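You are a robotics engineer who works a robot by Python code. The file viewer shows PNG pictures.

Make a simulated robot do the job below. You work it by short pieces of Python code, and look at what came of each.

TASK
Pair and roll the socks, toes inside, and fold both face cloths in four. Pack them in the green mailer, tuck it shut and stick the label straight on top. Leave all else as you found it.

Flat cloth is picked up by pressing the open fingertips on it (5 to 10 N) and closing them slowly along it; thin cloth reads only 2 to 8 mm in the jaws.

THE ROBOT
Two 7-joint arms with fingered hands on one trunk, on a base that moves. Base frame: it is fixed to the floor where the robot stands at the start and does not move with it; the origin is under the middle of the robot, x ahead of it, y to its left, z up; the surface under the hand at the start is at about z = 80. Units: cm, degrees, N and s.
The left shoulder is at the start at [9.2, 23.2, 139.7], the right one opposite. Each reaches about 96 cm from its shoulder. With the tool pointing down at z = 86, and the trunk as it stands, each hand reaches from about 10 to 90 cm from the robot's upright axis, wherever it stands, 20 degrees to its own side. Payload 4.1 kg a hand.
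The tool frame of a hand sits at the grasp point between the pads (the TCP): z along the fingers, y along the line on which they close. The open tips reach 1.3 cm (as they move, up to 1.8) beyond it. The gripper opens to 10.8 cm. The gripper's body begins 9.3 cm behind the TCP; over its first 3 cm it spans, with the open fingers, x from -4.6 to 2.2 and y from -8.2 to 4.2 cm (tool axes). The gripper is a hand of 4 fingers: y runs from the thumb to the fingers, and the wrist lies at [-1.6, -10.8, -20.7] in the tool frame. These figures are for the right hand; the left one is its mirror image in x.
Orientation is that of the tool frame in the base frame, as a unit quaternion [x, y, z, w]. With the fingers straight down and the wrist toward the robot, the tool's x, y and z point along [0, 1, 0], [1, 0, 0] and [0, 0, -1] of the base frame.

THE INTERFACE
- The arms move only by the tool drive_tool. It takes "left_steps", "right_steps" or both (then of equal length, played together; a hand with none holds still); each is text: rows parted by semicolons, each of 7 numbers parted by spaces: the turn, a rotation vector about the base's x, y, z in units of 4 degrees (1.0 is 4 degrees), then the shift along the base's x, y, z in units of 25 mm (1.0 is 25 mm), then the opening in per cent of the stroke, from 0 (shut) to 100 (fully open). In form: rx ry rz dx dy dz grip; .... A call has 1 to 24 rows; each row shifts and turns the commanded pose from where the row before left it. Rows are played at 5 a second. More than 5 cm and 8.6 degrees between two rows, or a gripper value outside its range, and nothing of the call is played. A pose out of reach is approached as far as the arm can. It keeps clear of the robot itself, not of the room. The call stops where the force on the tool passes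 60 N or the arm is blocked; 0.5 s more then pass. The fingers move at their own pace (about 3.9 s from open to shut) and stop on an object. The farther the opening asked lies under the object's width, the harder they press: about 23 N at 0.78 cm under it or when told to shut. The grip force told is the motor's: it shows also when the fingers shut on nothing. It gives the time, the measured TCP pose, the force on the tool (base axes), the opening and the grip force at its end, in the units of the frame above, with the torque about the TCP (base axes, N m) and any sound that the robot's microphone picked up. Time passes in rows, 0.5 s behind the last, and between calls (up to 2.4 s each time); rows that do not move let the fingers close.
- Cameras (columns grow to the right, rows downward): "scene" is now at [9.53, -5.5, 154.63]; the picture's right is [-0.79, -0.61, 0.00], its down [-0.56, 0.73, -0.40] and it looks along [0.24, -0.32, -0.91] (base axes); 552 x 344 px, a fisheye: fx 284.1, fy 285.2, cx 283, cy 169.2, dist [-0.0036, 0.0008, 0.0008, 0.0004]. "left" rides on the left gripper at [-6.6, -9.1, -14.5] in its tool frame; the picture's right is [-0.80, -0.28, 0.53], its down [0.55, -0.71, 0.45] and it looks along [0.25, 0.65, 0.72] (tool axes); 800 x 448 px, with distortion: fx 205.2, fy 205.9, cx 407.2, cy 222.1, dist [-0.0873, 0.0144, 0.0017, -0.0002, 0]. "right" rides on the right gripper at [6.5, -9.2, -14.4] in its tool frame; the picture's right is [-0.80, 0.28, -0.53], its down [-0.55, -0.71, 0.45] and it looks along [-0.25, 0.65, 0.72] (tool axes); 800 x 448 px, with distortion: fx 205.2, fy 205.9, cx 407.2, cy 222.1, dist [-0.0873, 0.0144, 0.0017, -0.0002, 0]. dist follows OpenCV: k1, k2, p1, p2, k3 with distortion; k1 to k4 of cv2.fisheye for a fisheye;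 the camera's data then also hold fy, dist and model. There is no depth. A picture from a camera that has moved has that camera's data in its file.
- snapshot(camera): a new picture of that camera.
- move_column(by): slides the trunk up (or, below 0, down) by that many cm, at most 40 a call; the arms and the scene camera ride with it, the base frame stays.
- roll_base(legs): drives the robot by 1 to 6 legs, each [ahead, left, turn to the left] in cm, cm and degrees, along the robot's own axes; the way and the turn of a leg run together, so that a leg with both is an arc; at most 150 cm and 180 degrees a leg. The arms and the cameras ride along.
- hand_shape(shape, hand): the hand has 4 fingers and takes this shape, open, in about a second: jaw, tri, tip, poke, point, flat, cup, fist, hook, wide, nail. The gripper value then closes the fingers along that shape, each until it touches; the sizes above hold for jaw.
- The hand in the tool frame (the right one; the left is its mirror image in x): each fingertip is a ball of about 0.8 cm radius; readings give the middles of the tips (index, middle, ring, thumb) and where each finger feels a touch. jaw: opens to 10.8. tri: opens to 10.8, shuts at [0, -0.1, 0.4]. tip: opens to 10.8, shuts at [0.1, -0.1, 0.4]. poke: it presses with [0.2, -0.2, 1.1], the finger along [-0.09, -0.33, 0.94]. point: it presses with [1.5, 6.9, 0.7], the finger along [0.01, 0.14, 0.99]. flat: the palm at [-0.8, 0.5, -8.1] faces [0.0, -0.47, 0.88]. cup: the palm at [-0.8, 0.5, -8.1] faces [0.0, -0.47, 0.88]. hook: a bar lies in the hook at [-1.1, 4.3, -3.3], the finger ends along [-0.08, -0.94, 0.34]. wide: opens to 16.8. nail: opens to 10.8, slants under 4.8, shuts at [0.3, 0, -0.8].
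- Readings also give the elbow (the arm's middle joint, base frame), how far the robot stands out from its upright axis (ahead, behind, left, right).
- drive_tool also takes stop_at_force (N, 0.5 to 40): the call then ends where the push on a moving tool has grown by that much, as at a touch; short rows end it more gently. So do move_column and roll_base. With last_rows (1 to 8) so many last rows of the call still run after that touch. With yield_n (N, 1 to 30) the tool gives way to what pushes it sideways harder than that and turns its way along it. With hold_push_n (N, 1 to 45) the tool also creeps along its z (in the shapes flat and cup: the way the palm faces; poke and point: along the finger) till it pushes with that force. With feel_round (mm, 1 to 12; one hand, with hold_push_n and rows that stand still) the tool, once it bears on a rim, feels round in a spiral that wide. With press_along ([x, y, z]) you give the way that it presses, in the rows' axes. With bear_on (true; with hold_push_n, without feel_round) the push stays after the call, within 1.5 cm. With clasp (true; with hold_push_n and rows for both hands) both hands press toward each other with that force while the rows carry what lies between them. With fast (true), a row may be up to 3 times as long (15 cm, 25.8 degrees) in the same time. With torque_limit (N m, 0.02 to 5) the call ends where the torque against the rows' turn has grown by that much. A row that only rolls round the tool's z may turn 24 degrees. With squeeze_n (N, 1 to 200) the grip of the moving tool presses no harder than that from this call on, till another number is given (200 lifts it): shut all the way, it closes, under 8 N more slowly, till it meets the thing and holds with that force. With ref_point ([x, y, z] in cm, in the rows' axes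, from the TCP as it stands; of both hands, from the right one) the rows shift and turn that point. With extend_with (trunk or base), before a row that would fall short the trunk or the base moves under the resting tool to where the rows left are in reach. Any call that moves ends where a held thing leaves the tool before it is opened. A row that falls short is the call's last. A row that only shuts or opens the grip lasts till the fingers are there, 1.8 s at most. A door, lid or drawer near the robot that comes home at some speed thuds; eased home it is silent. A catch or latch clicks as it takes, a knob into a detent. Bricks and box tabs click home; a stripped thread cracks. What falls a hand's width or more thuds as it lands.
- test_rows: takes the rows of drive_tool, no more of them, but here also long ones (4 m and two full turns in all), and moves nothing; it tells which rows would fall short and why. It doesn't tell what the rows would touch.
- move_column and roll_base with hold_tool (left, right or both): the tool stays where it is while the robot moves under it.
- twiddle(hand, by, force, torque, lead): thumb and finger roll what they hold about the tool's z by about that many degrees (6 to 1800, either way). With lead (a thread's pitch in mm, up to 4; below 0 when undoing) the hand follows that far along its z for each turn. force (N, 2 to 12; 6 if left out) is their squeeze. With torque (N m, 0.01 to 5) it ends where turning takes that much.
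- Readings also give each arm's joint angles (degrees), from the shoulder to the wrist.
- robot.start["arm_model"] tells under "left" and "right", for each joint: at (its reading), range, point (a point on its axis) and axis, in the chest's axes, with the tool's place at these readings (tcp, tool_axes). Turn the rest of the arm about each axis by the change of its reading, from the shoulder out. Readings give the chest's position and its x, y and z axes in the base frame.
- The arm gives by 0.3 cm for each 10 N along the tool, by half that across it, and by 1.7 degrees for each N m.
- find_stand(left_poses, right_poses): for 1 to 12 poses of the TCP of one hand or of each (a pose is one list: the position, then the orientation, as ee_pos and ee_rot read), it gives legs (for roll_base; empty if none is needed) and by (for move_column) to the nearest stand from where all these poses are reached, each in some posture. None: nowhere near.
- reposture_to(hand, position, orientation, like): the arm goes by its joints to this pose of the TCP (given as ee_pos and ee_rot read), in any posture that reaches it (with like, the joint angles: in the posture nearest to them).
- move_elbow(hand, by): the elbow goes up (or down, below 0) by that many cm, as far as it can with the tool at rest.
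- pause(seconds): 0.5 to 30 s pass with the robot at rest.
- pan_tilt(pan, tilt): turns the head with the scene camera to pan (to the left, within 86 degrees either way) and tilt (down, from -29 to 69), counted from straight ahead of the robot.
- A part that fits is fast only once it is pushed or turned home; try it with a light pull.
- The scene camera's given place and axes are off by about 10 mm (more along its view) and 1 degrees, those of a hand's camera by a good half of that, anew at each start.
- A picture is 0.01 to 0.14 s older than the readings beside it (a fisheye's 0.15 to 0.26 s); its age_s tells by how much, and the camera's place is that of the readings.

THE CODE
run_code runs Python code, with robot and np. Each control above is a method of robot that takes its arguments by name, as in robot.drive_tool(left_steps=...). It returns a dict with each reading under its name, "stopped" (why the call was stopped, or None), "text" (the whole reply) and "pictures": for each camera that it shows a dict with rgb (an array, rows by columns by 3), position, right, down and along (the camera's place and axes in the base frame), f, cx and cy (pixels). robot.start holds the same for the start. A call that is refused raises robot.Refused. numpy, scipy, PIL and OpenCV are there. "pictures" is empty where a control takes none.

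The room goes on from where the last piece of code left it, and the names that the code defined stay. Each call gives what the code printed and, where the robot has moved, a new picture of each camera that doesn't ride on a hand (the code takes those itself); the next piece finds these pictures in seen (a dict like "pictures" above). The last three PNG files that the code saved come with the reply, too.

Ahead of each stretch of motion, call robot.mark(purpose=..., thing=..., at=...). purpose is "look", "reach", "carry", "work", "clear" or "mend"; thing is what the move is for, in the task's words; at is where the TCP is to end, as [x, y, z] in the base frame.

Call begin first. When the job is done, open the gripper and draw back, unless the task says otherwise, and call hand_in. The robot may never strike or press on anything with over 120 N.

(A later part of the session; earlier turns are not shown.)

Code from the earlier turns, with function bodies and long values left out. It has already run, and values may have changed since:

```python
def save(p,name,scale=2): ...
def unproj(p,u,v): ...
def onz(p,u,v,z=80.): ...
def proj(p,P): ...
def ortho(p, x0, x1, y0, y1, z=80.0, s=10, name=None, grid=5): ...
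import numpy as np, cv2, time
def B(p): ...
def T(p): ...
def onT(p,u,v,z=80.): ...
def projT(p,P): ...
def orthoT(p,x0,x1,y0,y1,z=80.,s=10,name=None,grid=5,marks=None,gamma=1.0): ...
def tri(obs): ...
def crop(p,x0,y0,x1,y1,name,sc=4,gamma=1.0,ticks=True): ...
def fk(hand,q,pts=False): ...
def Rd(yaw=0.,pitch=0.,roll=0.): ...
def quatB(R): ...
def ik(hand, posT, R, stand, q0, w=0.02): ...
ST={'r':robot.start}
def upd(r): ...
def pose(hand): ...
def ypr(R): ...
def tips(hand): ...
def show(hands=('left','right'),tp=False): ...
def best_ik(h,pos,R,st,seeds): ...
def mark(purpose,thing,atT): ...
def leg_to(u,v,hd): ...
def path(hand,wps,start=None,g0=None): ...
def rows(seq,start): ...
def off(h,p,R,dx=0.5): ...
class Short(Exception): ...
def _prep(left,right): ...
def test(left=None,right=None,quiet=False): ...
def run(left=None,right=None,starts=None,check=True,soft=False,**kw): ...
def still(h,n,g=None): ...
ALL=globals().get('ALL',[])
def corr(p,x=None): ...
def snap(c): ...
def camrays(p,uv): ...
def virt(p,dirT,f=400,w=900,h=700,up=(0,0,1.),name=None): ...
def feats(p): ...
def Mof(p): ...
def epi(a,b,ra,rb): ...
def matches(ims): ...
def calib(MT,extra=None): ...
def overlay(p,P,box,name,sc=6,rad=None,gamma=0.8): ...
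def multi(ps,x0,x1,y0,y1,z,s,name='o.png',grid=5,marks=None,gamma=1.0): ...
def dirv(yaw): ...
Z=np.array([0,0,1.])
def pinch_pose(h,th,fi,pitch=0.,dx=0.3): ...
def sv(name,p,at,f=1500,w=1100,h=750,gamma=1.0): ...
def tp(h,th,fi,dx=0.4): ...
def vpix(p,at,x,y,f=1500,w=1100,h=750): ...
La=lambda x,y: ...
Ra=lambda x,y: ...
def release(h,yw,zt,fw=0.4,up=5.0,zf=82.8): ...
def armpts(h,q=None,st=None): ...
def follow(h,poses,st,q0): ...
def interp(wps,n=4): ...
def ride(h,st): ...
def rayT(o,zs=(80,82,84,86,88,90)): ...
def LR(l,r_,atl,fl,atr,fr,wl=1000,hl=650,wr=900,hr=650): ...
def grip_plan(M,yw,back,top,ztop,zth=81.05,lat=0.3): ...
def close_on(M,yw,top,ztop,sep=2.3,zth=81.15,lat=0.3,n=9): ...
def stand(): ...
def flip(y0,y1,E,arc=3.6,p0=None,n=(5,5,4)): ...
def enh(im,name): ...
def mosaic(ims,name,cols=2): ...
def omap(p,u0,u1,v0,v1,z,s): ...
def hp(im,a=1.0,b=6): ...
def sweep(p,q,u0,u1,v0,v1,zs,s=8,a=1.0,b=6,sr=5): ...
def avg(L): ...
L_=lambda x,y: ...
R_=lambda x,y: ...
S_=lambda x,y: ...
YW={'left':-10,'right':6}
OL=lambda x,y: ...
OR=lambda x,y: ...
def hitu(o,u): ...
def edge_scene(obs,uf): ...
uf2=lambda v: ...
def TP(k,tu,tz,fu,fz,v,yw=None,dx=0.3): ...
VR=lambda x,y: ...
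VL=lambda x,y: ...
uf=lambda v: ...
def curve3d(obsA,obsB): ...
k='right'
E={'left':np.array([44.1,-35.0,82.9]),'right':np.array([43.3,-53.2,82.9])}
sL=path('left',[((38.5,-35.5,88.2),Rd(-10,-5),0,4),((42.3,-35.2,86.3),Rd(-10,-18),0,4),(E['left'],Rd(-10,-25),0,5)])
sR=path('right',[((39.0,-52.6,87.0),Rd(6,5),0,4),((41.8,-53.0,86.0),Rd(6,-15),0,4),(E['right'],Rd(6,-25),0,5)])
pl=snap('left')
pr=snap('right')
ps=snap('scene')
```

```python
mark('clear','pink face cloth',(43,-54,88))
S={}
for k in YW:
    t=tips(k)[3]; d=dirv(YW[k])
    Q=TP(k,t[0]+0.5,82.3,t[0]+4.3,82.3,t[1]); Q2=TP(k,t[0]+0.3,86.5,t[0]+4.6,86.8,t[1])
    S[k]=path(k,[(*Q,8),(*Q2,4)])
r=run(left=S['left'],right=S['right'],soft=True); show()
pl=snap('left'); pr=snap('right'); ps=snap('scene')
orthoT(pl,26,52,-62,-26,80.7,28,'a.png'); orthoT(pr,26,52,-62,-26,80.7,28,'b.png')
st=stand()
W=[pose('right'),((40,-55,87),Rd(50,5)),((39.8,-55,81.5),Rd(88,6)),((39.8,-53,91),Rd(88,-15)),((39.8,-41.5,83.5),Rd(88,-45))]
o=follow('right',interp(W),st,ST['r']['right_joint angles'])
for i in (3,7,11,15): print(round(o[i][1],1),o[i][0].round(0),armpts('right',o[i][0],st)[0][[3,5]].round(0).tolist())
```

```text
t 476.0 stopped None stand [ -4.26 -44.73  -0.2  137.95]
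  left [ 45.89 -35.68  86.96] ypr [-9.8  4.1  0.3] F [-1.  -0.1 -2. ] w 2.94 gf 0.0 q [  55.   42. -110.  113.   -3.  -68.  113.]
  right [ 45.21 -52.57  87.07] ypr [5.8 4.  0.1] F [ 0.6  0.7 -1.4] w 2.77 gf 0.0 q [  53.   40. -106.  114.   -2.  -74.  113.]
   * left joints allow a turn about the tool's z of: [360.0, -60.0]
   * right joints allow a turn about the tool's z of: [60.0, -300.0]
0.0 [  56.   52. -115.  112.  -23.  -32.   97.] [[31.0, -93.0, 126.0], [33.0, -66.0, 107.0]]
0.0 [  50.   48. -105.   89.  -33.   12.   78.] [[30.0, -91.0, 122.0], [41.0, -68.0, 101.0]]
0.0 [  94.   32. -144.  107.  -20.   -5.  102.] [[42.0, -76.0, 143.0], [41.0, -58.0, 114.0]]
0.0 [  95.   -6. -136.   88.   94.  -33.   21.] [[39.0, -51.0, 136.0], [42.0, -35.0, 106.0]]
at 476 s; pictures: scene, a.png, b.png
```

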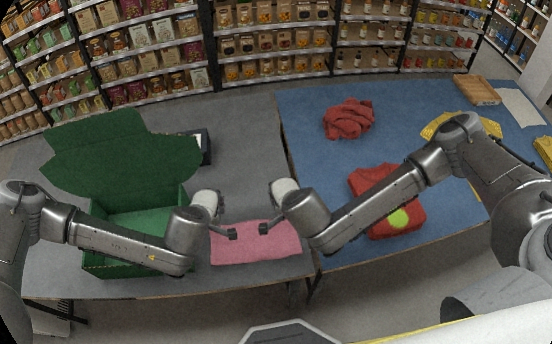

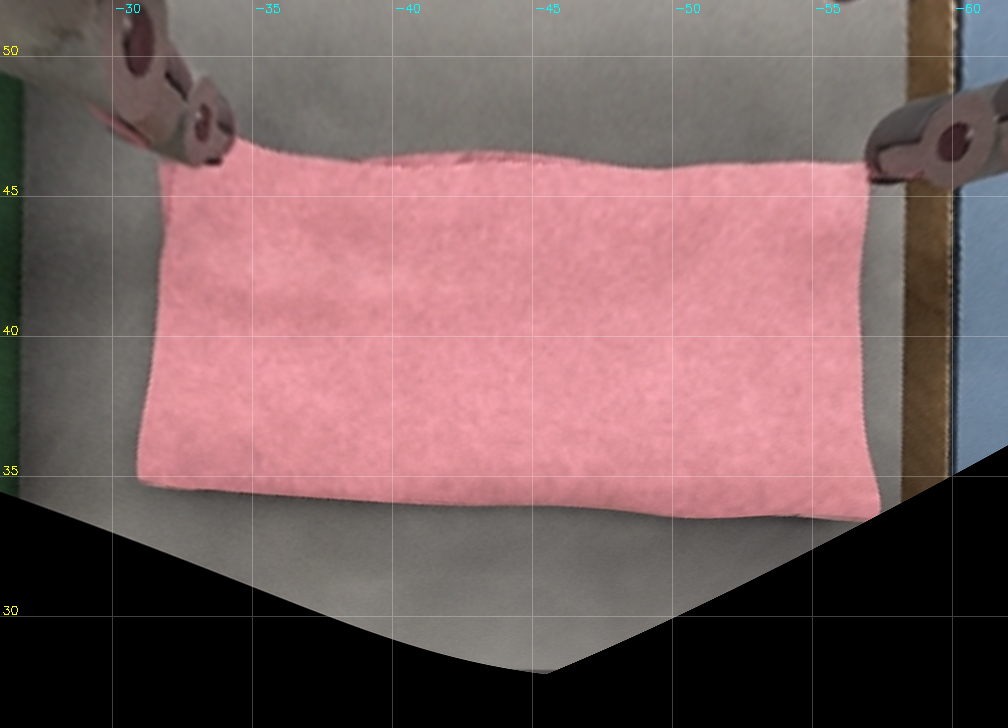

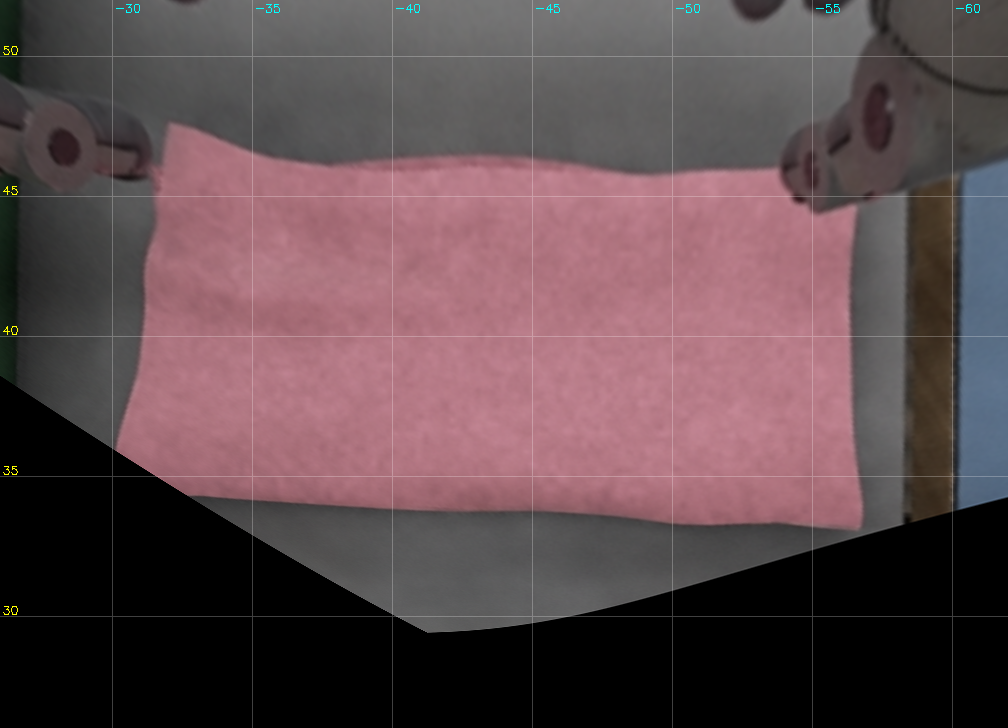

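```python
h='right'; yw=88; d=dirv(yw)
e0=np.array([40.0,-56.4,0])
Q1=tp(h,e0-1.25*d+83.0*Z,e0+4.6*d+83.5*Z,0.3); Q2=tp(h,e0-1.2*d+81.25*Z,e0+4.6*d+81.75*Z,0.3)
mark('reach','right end of the pink face cloth',Q2[0])
sR=path(h,[(Q1[0]+2*Z,Rd(72,5),Q1[2],9),(*Q1,3),(*Q2,4)])
sL=path('left',[((44,-35,96),Rd(-18,0),30,6),((41,-15,99),Rd(-45,0),30,10)])
r=run(left=sL,right=sR); show(tp=True)
pl=snap('left'); pr=snap('right')
enh(sv(None,pr,(40,-53,81),f=800,w=1000,h=700)[0],'a.png'); enh(sv(None,pl,(40,-48,81),f=1100,w=1000,h=700)[0],'b.png')
```

```text
t 480.2 stopped None stand [ -4.29 -44.62  -0.2  137.89]
  left [ 41.   -15.07  99.01] ypr [-45.1   0.2  -0.4] F [-0.9  0.5  0.3] w 3.3 gf 0.0 q [  67.   86. -118.  125.   -7.  -13.   81.]
    tips [[42.09, -17.43, 98.64], [43.28, -16.21, 98.59], [44.69, -14.84, 98.95], [39.29, -13.34, 98.66]]
  right [ 39.72 -54.66  81.89] ypr [87.9  4.7 -0.3] F [0.1 0.4 0.6] w 4.37 gf 0.1 q [  54.   48. -110.   92.  -31.    8.   78.]
    tips [[39.0, -51.59, 81.78], [40.77, -51.63, 81.67], [42.64, -51.74, 82.13], [39.96, -57.6, 81.29]]
   * left joints allow a turn about the tool's z of: [310.0, -130.0]
   * right joints allow a turn about the tool's z of: [170.0, -270.0]
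at 480 s; pictures: scene, a.png, b.png
```

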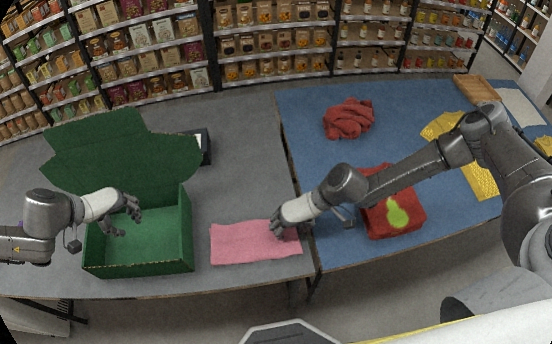

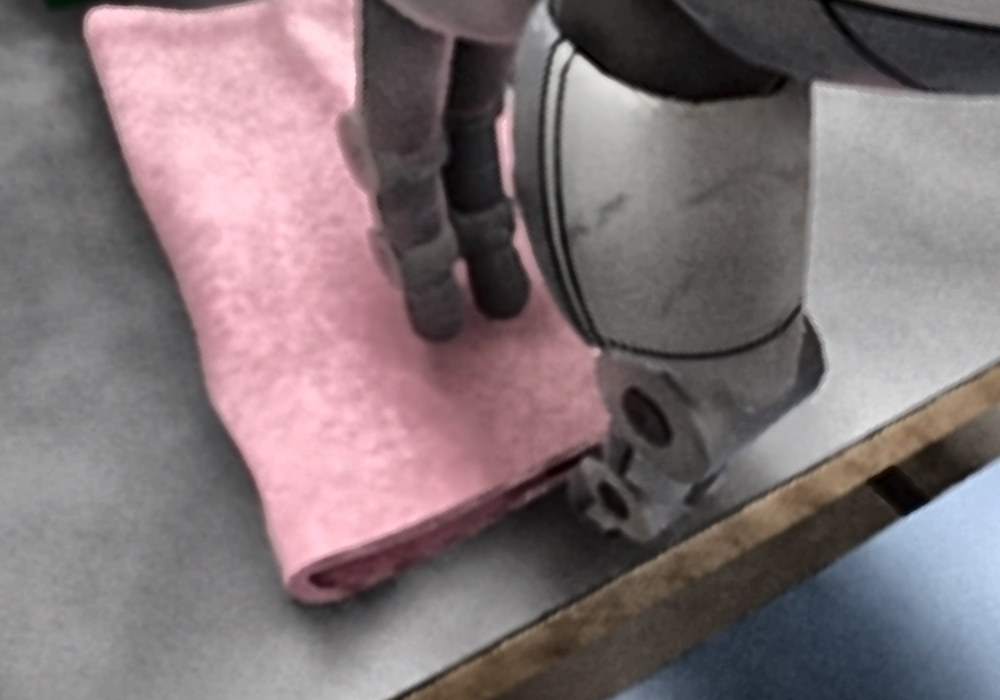

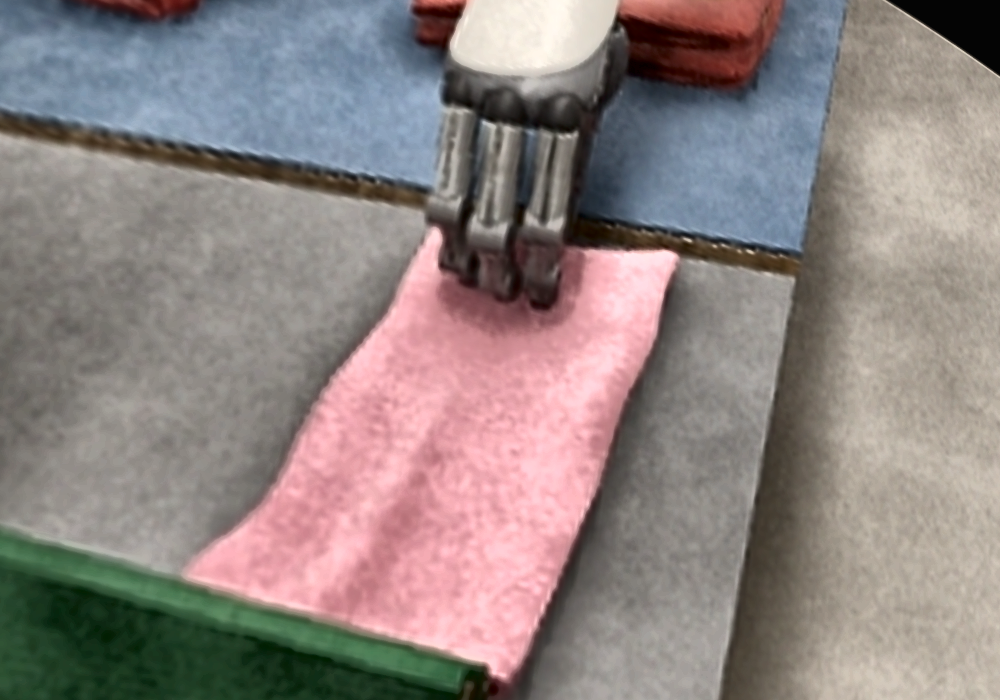

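```python
mark('work','fold the pink face cloth in four',(39.8,-41.5,83.5))
r=run(right=still(h,6),check=False,hold_push_n=7); show((h,),tp=True)
p=pose(h)[0]
r=run(right=path(h,[(p+1.7*d,Rd(yw,12),0,15),(None,None,0,2)]),check=False,hold_push_n=7); show((h,),tp=True)
pl=snap('left'); pr=snap('right')
enh(sv(None,pr,(40,-52,81),f=800,w=1000,h=700)[0],'a.png'); enh(sv(None,pl,(40,-48,81),f=1300,w=1000,h=700)[0],'b.png')
```

```text
t 481.9 stopped None stand [ -4.4  -44.62  -0.2  137.89]
  right [ 39.73 -54.61  81.56] ypr [87.9  4.5 -0.1] F [-1.8 -1.8  7.3] w 4.3 gf 0.0 q [  54.   47. -110.   91.  -31.    8.   78.]
    tips [[39.0, -51.53, 81.45], [40.75, -51.6, 81.36], [42.65, -51.68, 81.79], [39.96, -57.54, 80.97]]
   * left_mean force: [-0.54, 0.5, 0.28]
   * right_mean force: [-1.24, -0.04, 4.68]
   * right_touch: [-, -, -, [0.05, -3.34, 1.26]]
   * right joints allow a turn about the tool's z of: [160.0, -270.0]
t 485.8 stopped None stand [ -4.38 -44.66  -0.2  137.89]
  right [ 39.88 -53.    81.34] ypr [88.  12.1 -0.3] F [-0.5 -2.9  5.1] w 1.06 gf 22.7 q [ 44.  47. -98.  88. -30.  15.  69.]
    tips [[39.15, -51.84, 81.31], [40.93, -51.73, 81.31], [42.68, -52.2, 81.46], [39.79, -53.62, 81.09]]
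   * left_mean force: [-0.22, 0.24, -0.13]
   * right_mean force: [-1.5, -2.75, 5.28]
   * right joints allow a turn about the tool's z of: [180.0, -260.0]
at 486 s; pictures: scene, a.png, b.png
```

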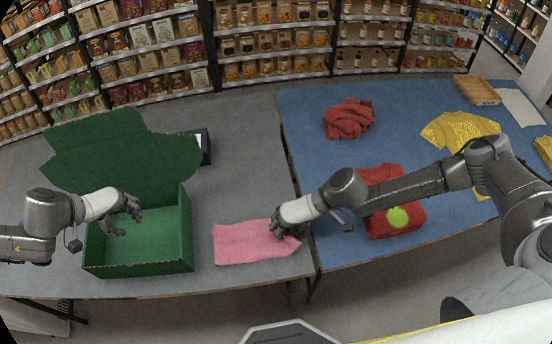

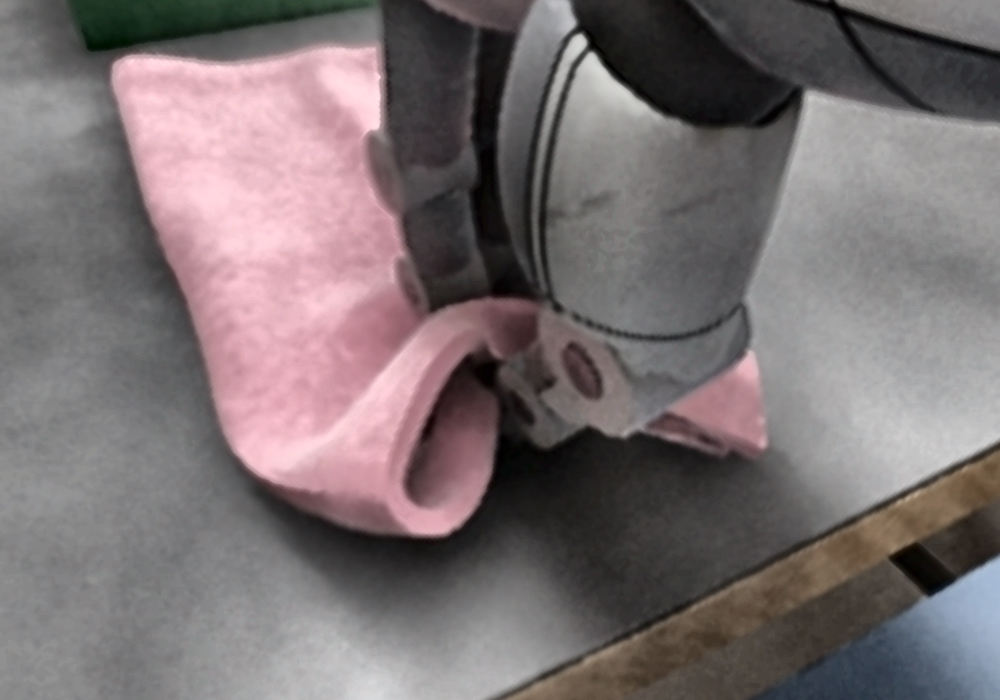

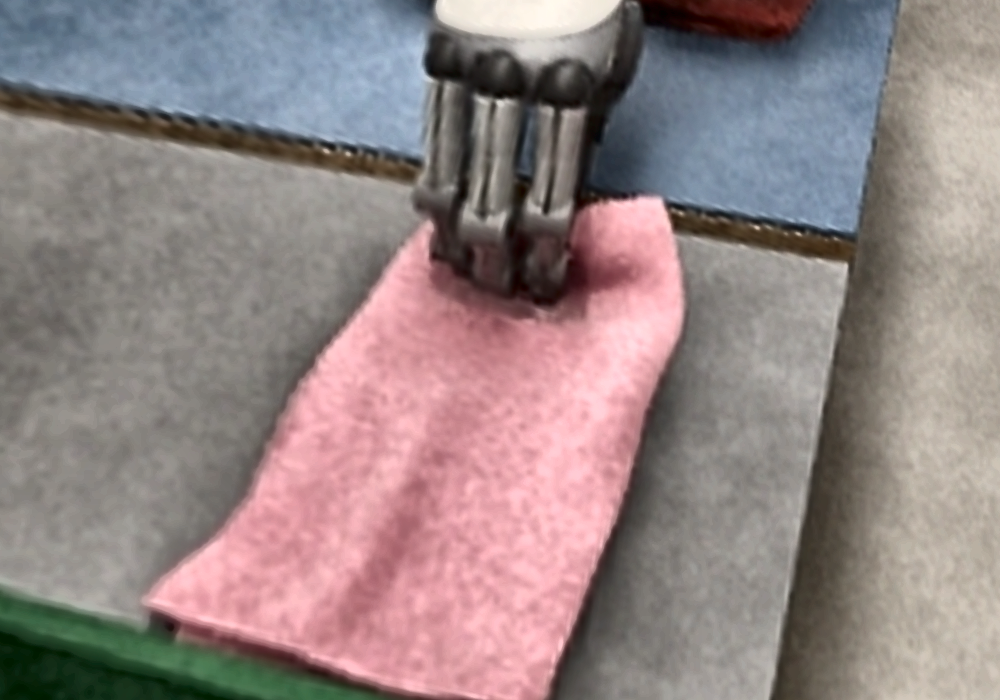

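```python
b=pose(h)[0].copy()
r=run(right=path(h,[(b+np.array([0,0,2.5]),Rd(yw,5),0,3),((39.8,-53.3,91.0),Rd(yw,-15),0,6)]),soft=True); show((h,),tp=True)
pl=snap('left'); pr=snap('right'); ps=snap('scene')
enh(sv(None,pr,(40,-50,86),f=700,w=1000,h=700)[0],'a.png'); enh(sv(None,pl,(40,-48,85),f=1200,w=1000,h=700)[0],'b.png'); orthoT(ps,26,52,-62,-26,80.7,24,'c.png')
```

```text
t 488.2 stopped None stand [ -4.24 -44.58  -0.2  137.88]
  right [ 39.83 -53.2   90.69] ypr [ 87.9 -14.9   0.2] F [-1.5  0.2 -2.9] w 0.58 gf 23.3 q [  94.   32. -144.  108.  -18.   -6.  100.]
    tips [[39.12, -52.24, 90.19], [40.84, -52.36, 90.1], [42.54, -52.77, 90.38], [39.65, -54.1, 90.67]]
   * right joints allow a turn about the tool's z of: [140.0, -210.0]
at 489 s; pictures: scene, a.png, b.png, c.png
```

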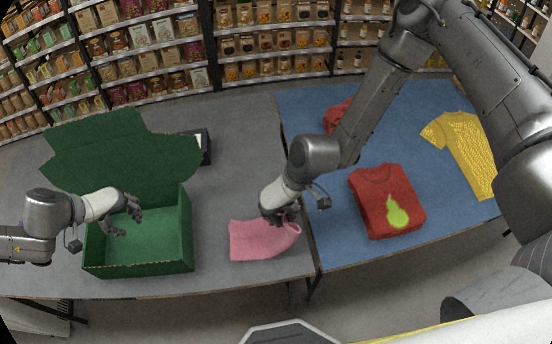

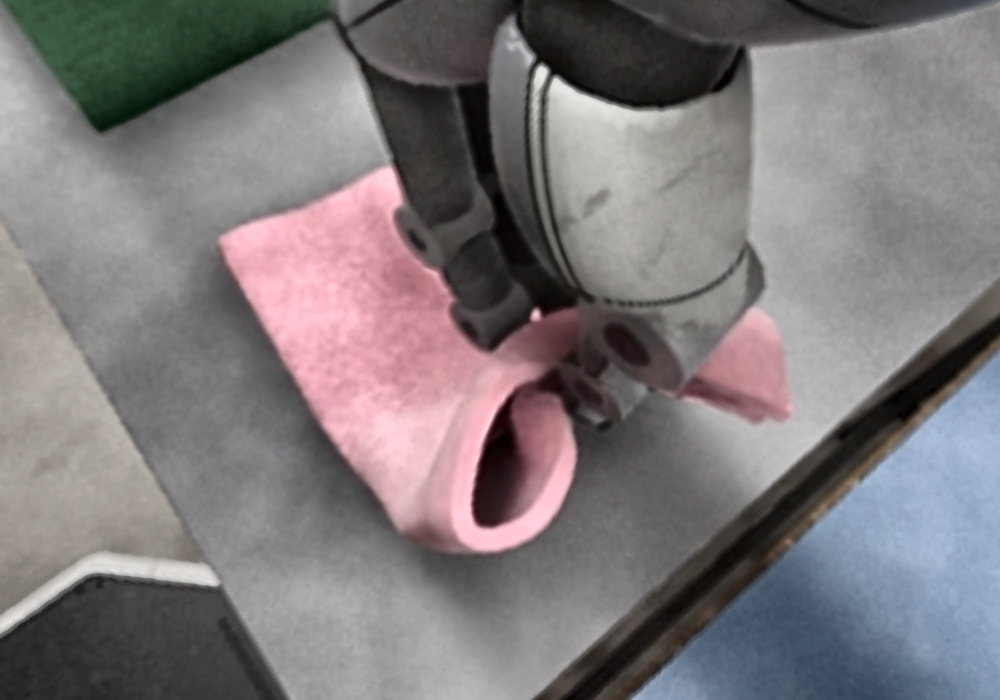

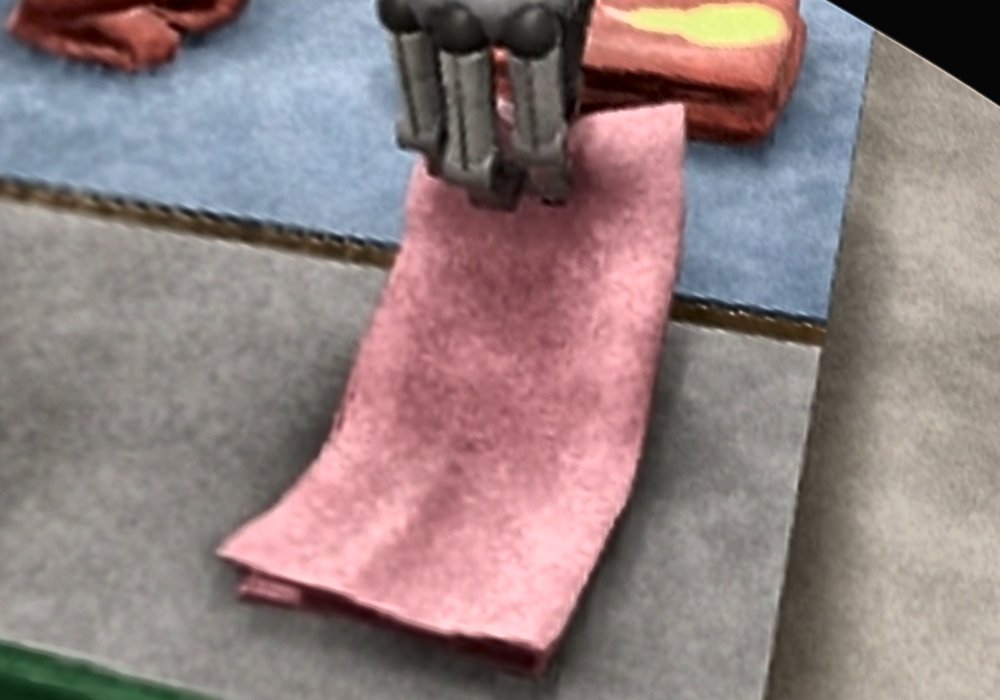

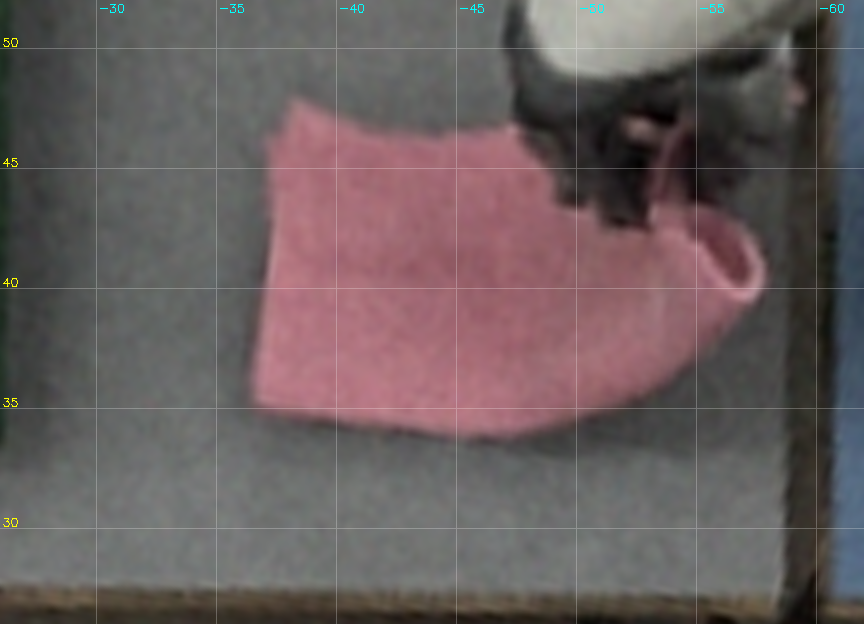

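```python
s=path(h,[((40.4,-46.5,90.0),Rd(87,-32),0,5),((40.8,-42.0,86.3),Rd(86,-40),0,4),((40.9,-40.2,83.4),Rd(86,-42),0,4)])
r=run(right=s,soft=True); show((h,),tp=True)
pl=snap('left'); pr=snap('right'); ps=snap('scene')
enh(sv(None,pr,(40,-44,82),f=750,w=1000,h=700)[0],'a.png'); enh(sv(None,pl,(40,-44,82),f=1200,w=1000,h=700)[0],'b.png'); orthoT(ps,26,52,-62,-26,81.2,24,'c.png')
```

```text
t 494.2 stopped None stand [ -4.25 -44.45  -0.2  137.84]
  right [ 40.83 -40.29  83.41] ypr [ 86.  -41.7  -0. ] F [-1.5  1.   0. ] w 0.46 gf 23.0 q [  65.   10. -100.   88.   63.  -71.   13.]
    tips [[40.09, -39.86, 82.5], [41.84, -39.85, 82.5], [43.59, -40.09, 83.02], [40.62, -41.19, 83.75]]
   * right joints allow a turn about the tool's z of: [110.0, -60.0]
at 494 s; pictures: scene, a.png, b.png, c.png
```

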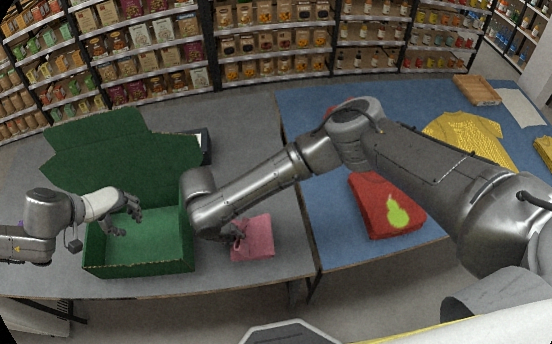

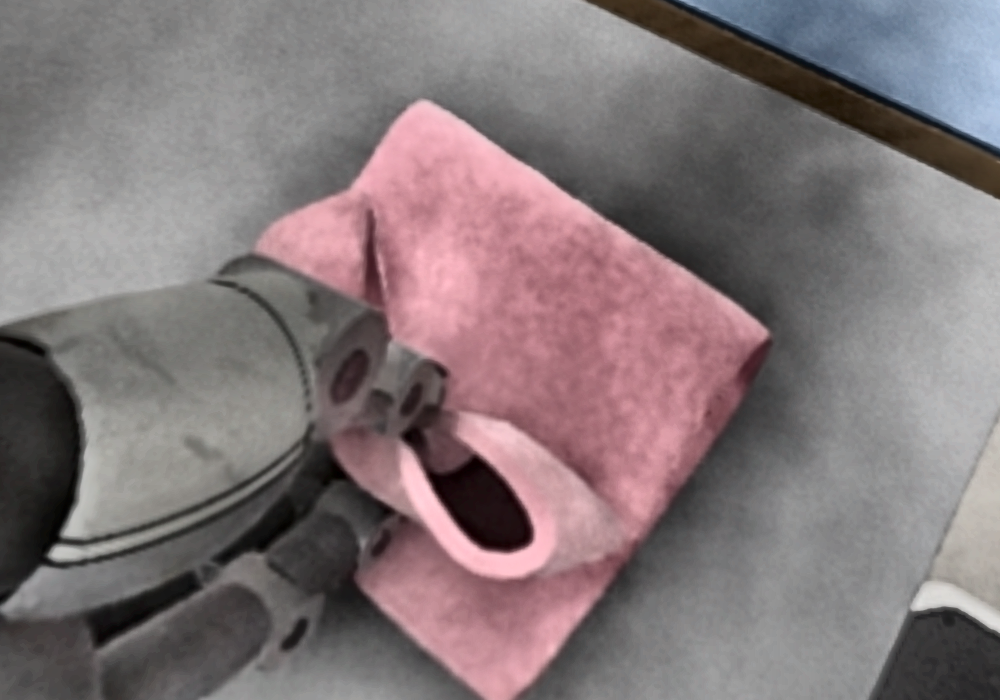

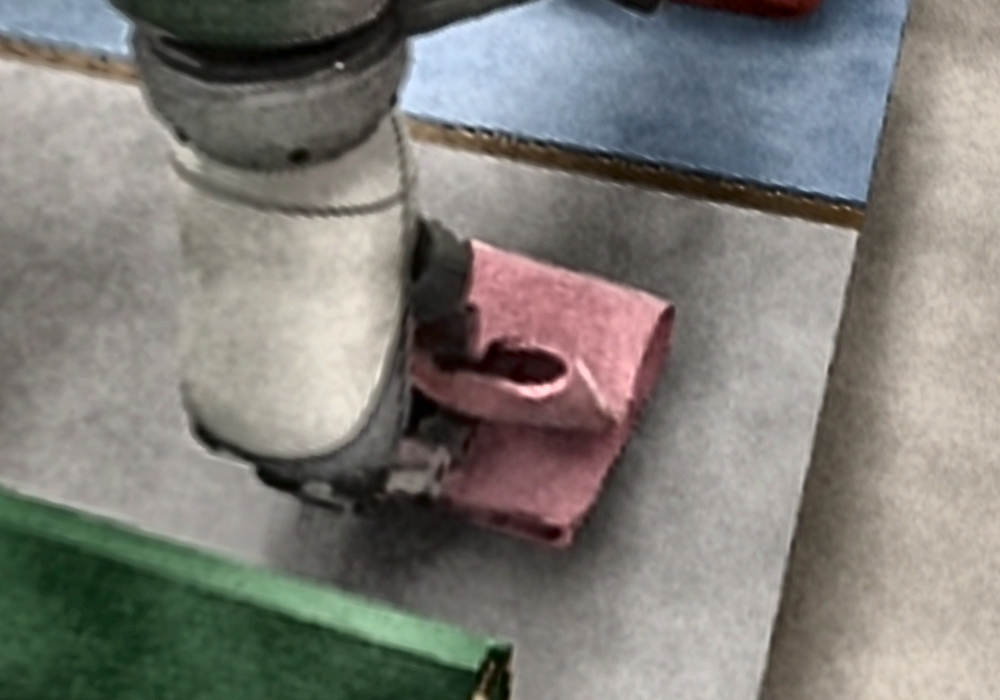

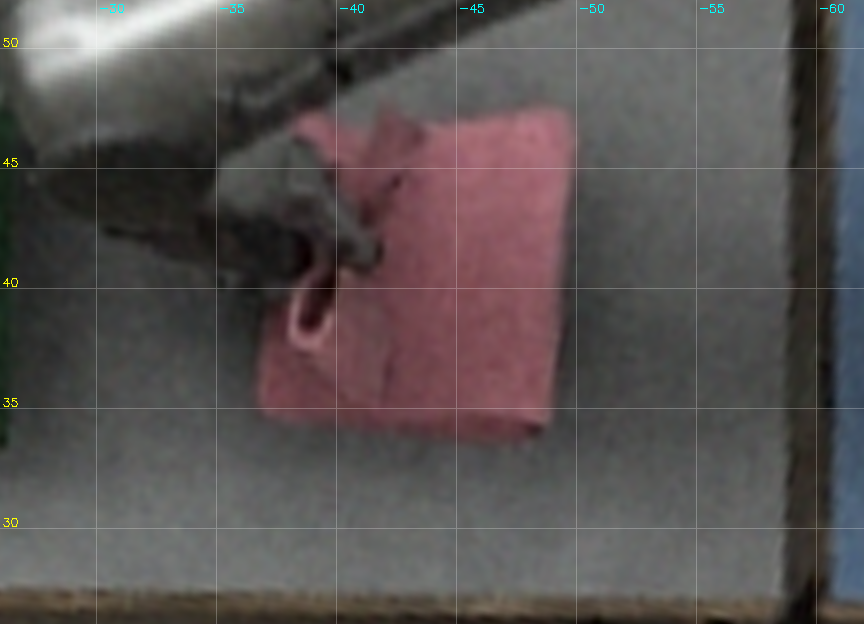

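```python
t=tips(h)[3].copy(); d=dirv(86); t0=np.array([t[0]+0.3,t[1],0])
a1=tp(h,t0+0.5*d+83.5*Z,t0+3.0*d+82.4*Z); a2=tp(h,t0+1.2*d+83.0*Z,t0+5.0*d+82.3*Z); a3=tp(h,t0+2.0*d+82.5*Z,t0+7.0*d+82.6*Z)
s=path(h,[(*a1,5),(*a2,5),(*a3,4),(a3[0]+5*Z-1.5*d,a3[1],a3[2],4)])
r=run(right=s,soft=True); show((h,),tp=True)
pl=snap('left'); pr=snap('right'); ps=snap('scene')
enh(sv(None,pr,(40,-43,82),f=800,w=1000,h=700)[0],'a.png'); enh(sv(None,pl,(40,-43,82),f=1400,w=1000,h=700)[0],'b.png'); orthoT(pr,26,52,-62,-26,81.2,24,'c.png')
```

```text
t 498.3 stopped None stand [ -4.28 -44.55  -0.2  137.95]
  right [ 40.76 -38.25  87.93] ypr [86.   0.8 -0. ] F [-1.   1.4 -1.1] w 3.47 gf 0.1 q [ 52.  32. -90. 108.  45. -38.  10.]
    tips [[40.07, -35.69, 87.52], [41.91, -35.86, 87.52], [43.75, -35.85, 88.06], [40.71, -40.85, 87.63]]
   * right joints allow a turn about the tool's z of: [120.0, -20.0]
at 498 s; pictures: scene, a.png, b.png, c.png
```

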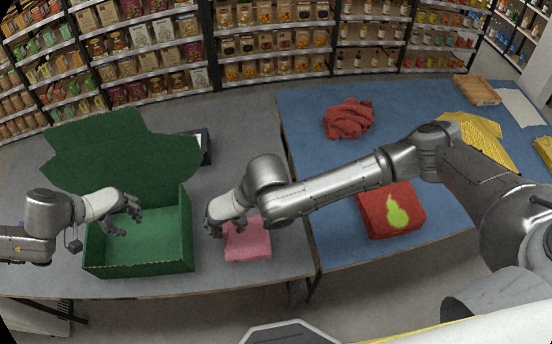

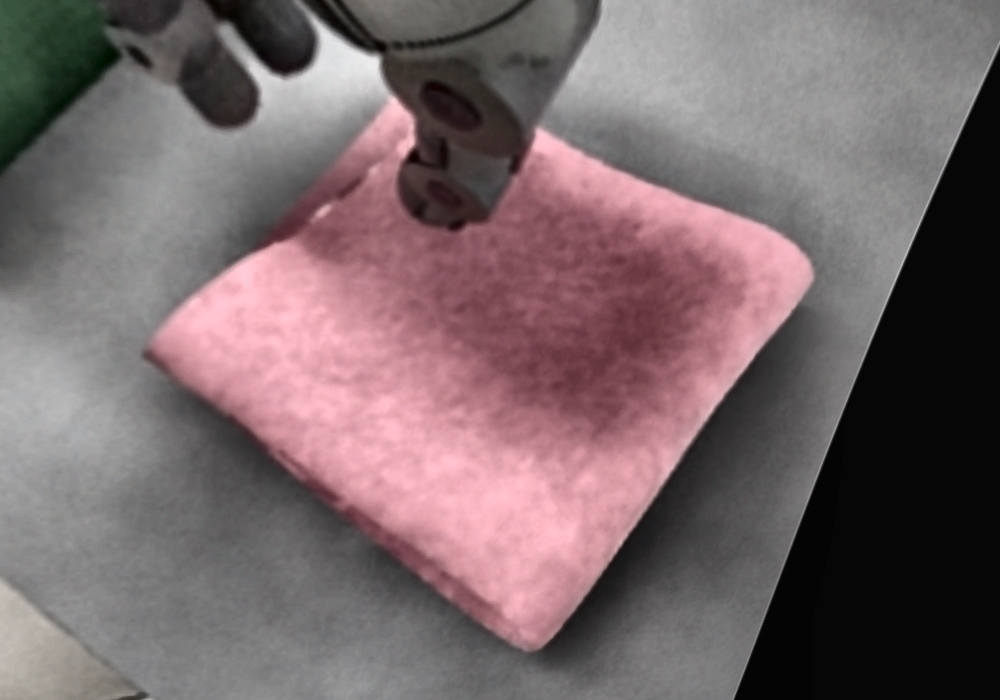

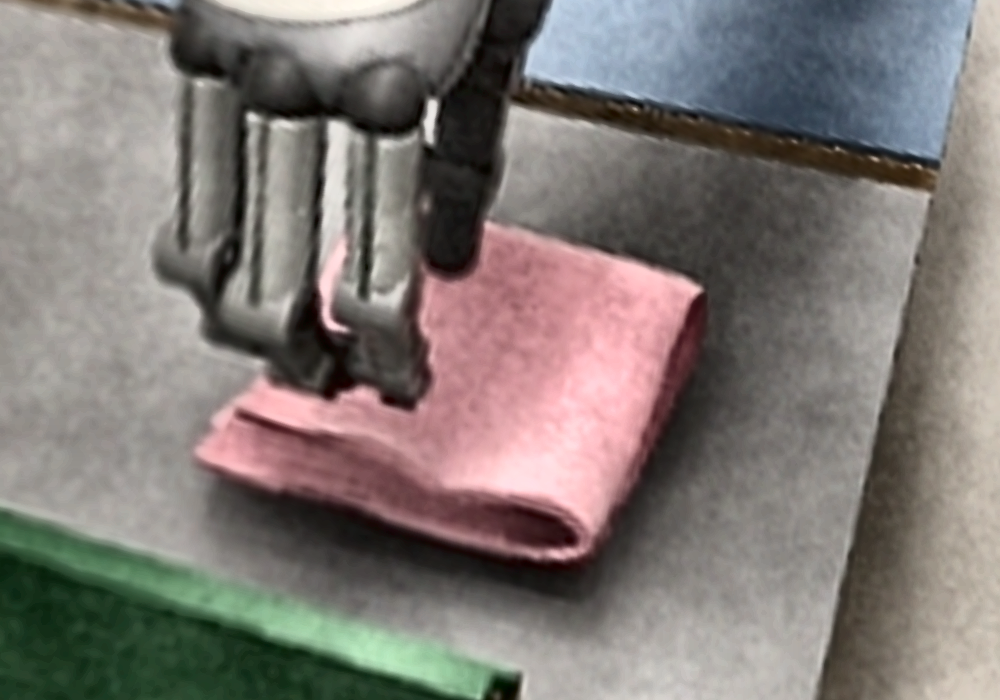

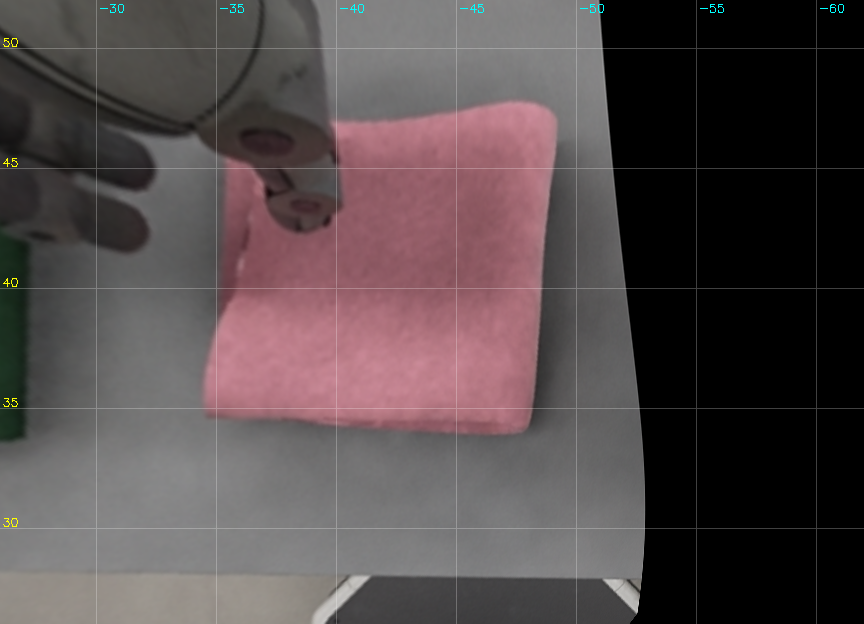

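```python
AT=(94,25,81)
ids=[100,6,9,126,140,1]
VP={i:corr(ALL[i]) for i in ids}
FS={i:24*np.linalg.norm(T(VP[i]['position'])-np.array(AT)) for i in ids}
for i in ids: print(i,ALL[i]['cam'],T(VP[i]['position']).round(0))
ims=[]
for i in ids:
    im=sv(None,VP[i],AT,f=FS[i],w=760,h=460)[0]; g=cv2.cvtColor(im,cv2.COLOR_RGB2LAB); g[...,0]=cv2.createCLAHE(2.0,(3,3)).apply(g[...,0]); ims.append(cv2.cvtColor(g,cv2.COLOR_LAB2RGB))
mosaic(ims,'a.png')
sc=[i for i,p in enumerate(ALL) if p['cam']=='scene']
cand=[i for i in sc if T(ALL[i]['position'])[1]<-40 and T(ALL[i]['position'])[2]>150]
print(cand)
mosaic([omap(corr(ALL[i]),50,108,-225,-155,80.2,8) for i in cand[:8]],'b.png',cols=3)
```

```text
100 left [60. 22. 96.]
6 left [ 55.  28. 117.]
9 left [ 62.  51. 104.]
126 right [58. 49. 99.]
140 right [60. 51. 99.]
1 left [ 53.  15. 117.]
[191, 196, 199, 202, 207, 212, 221, 226, 229, 232, 239, 242, 245]
at 498 s; pictures: a.png, b.png
```

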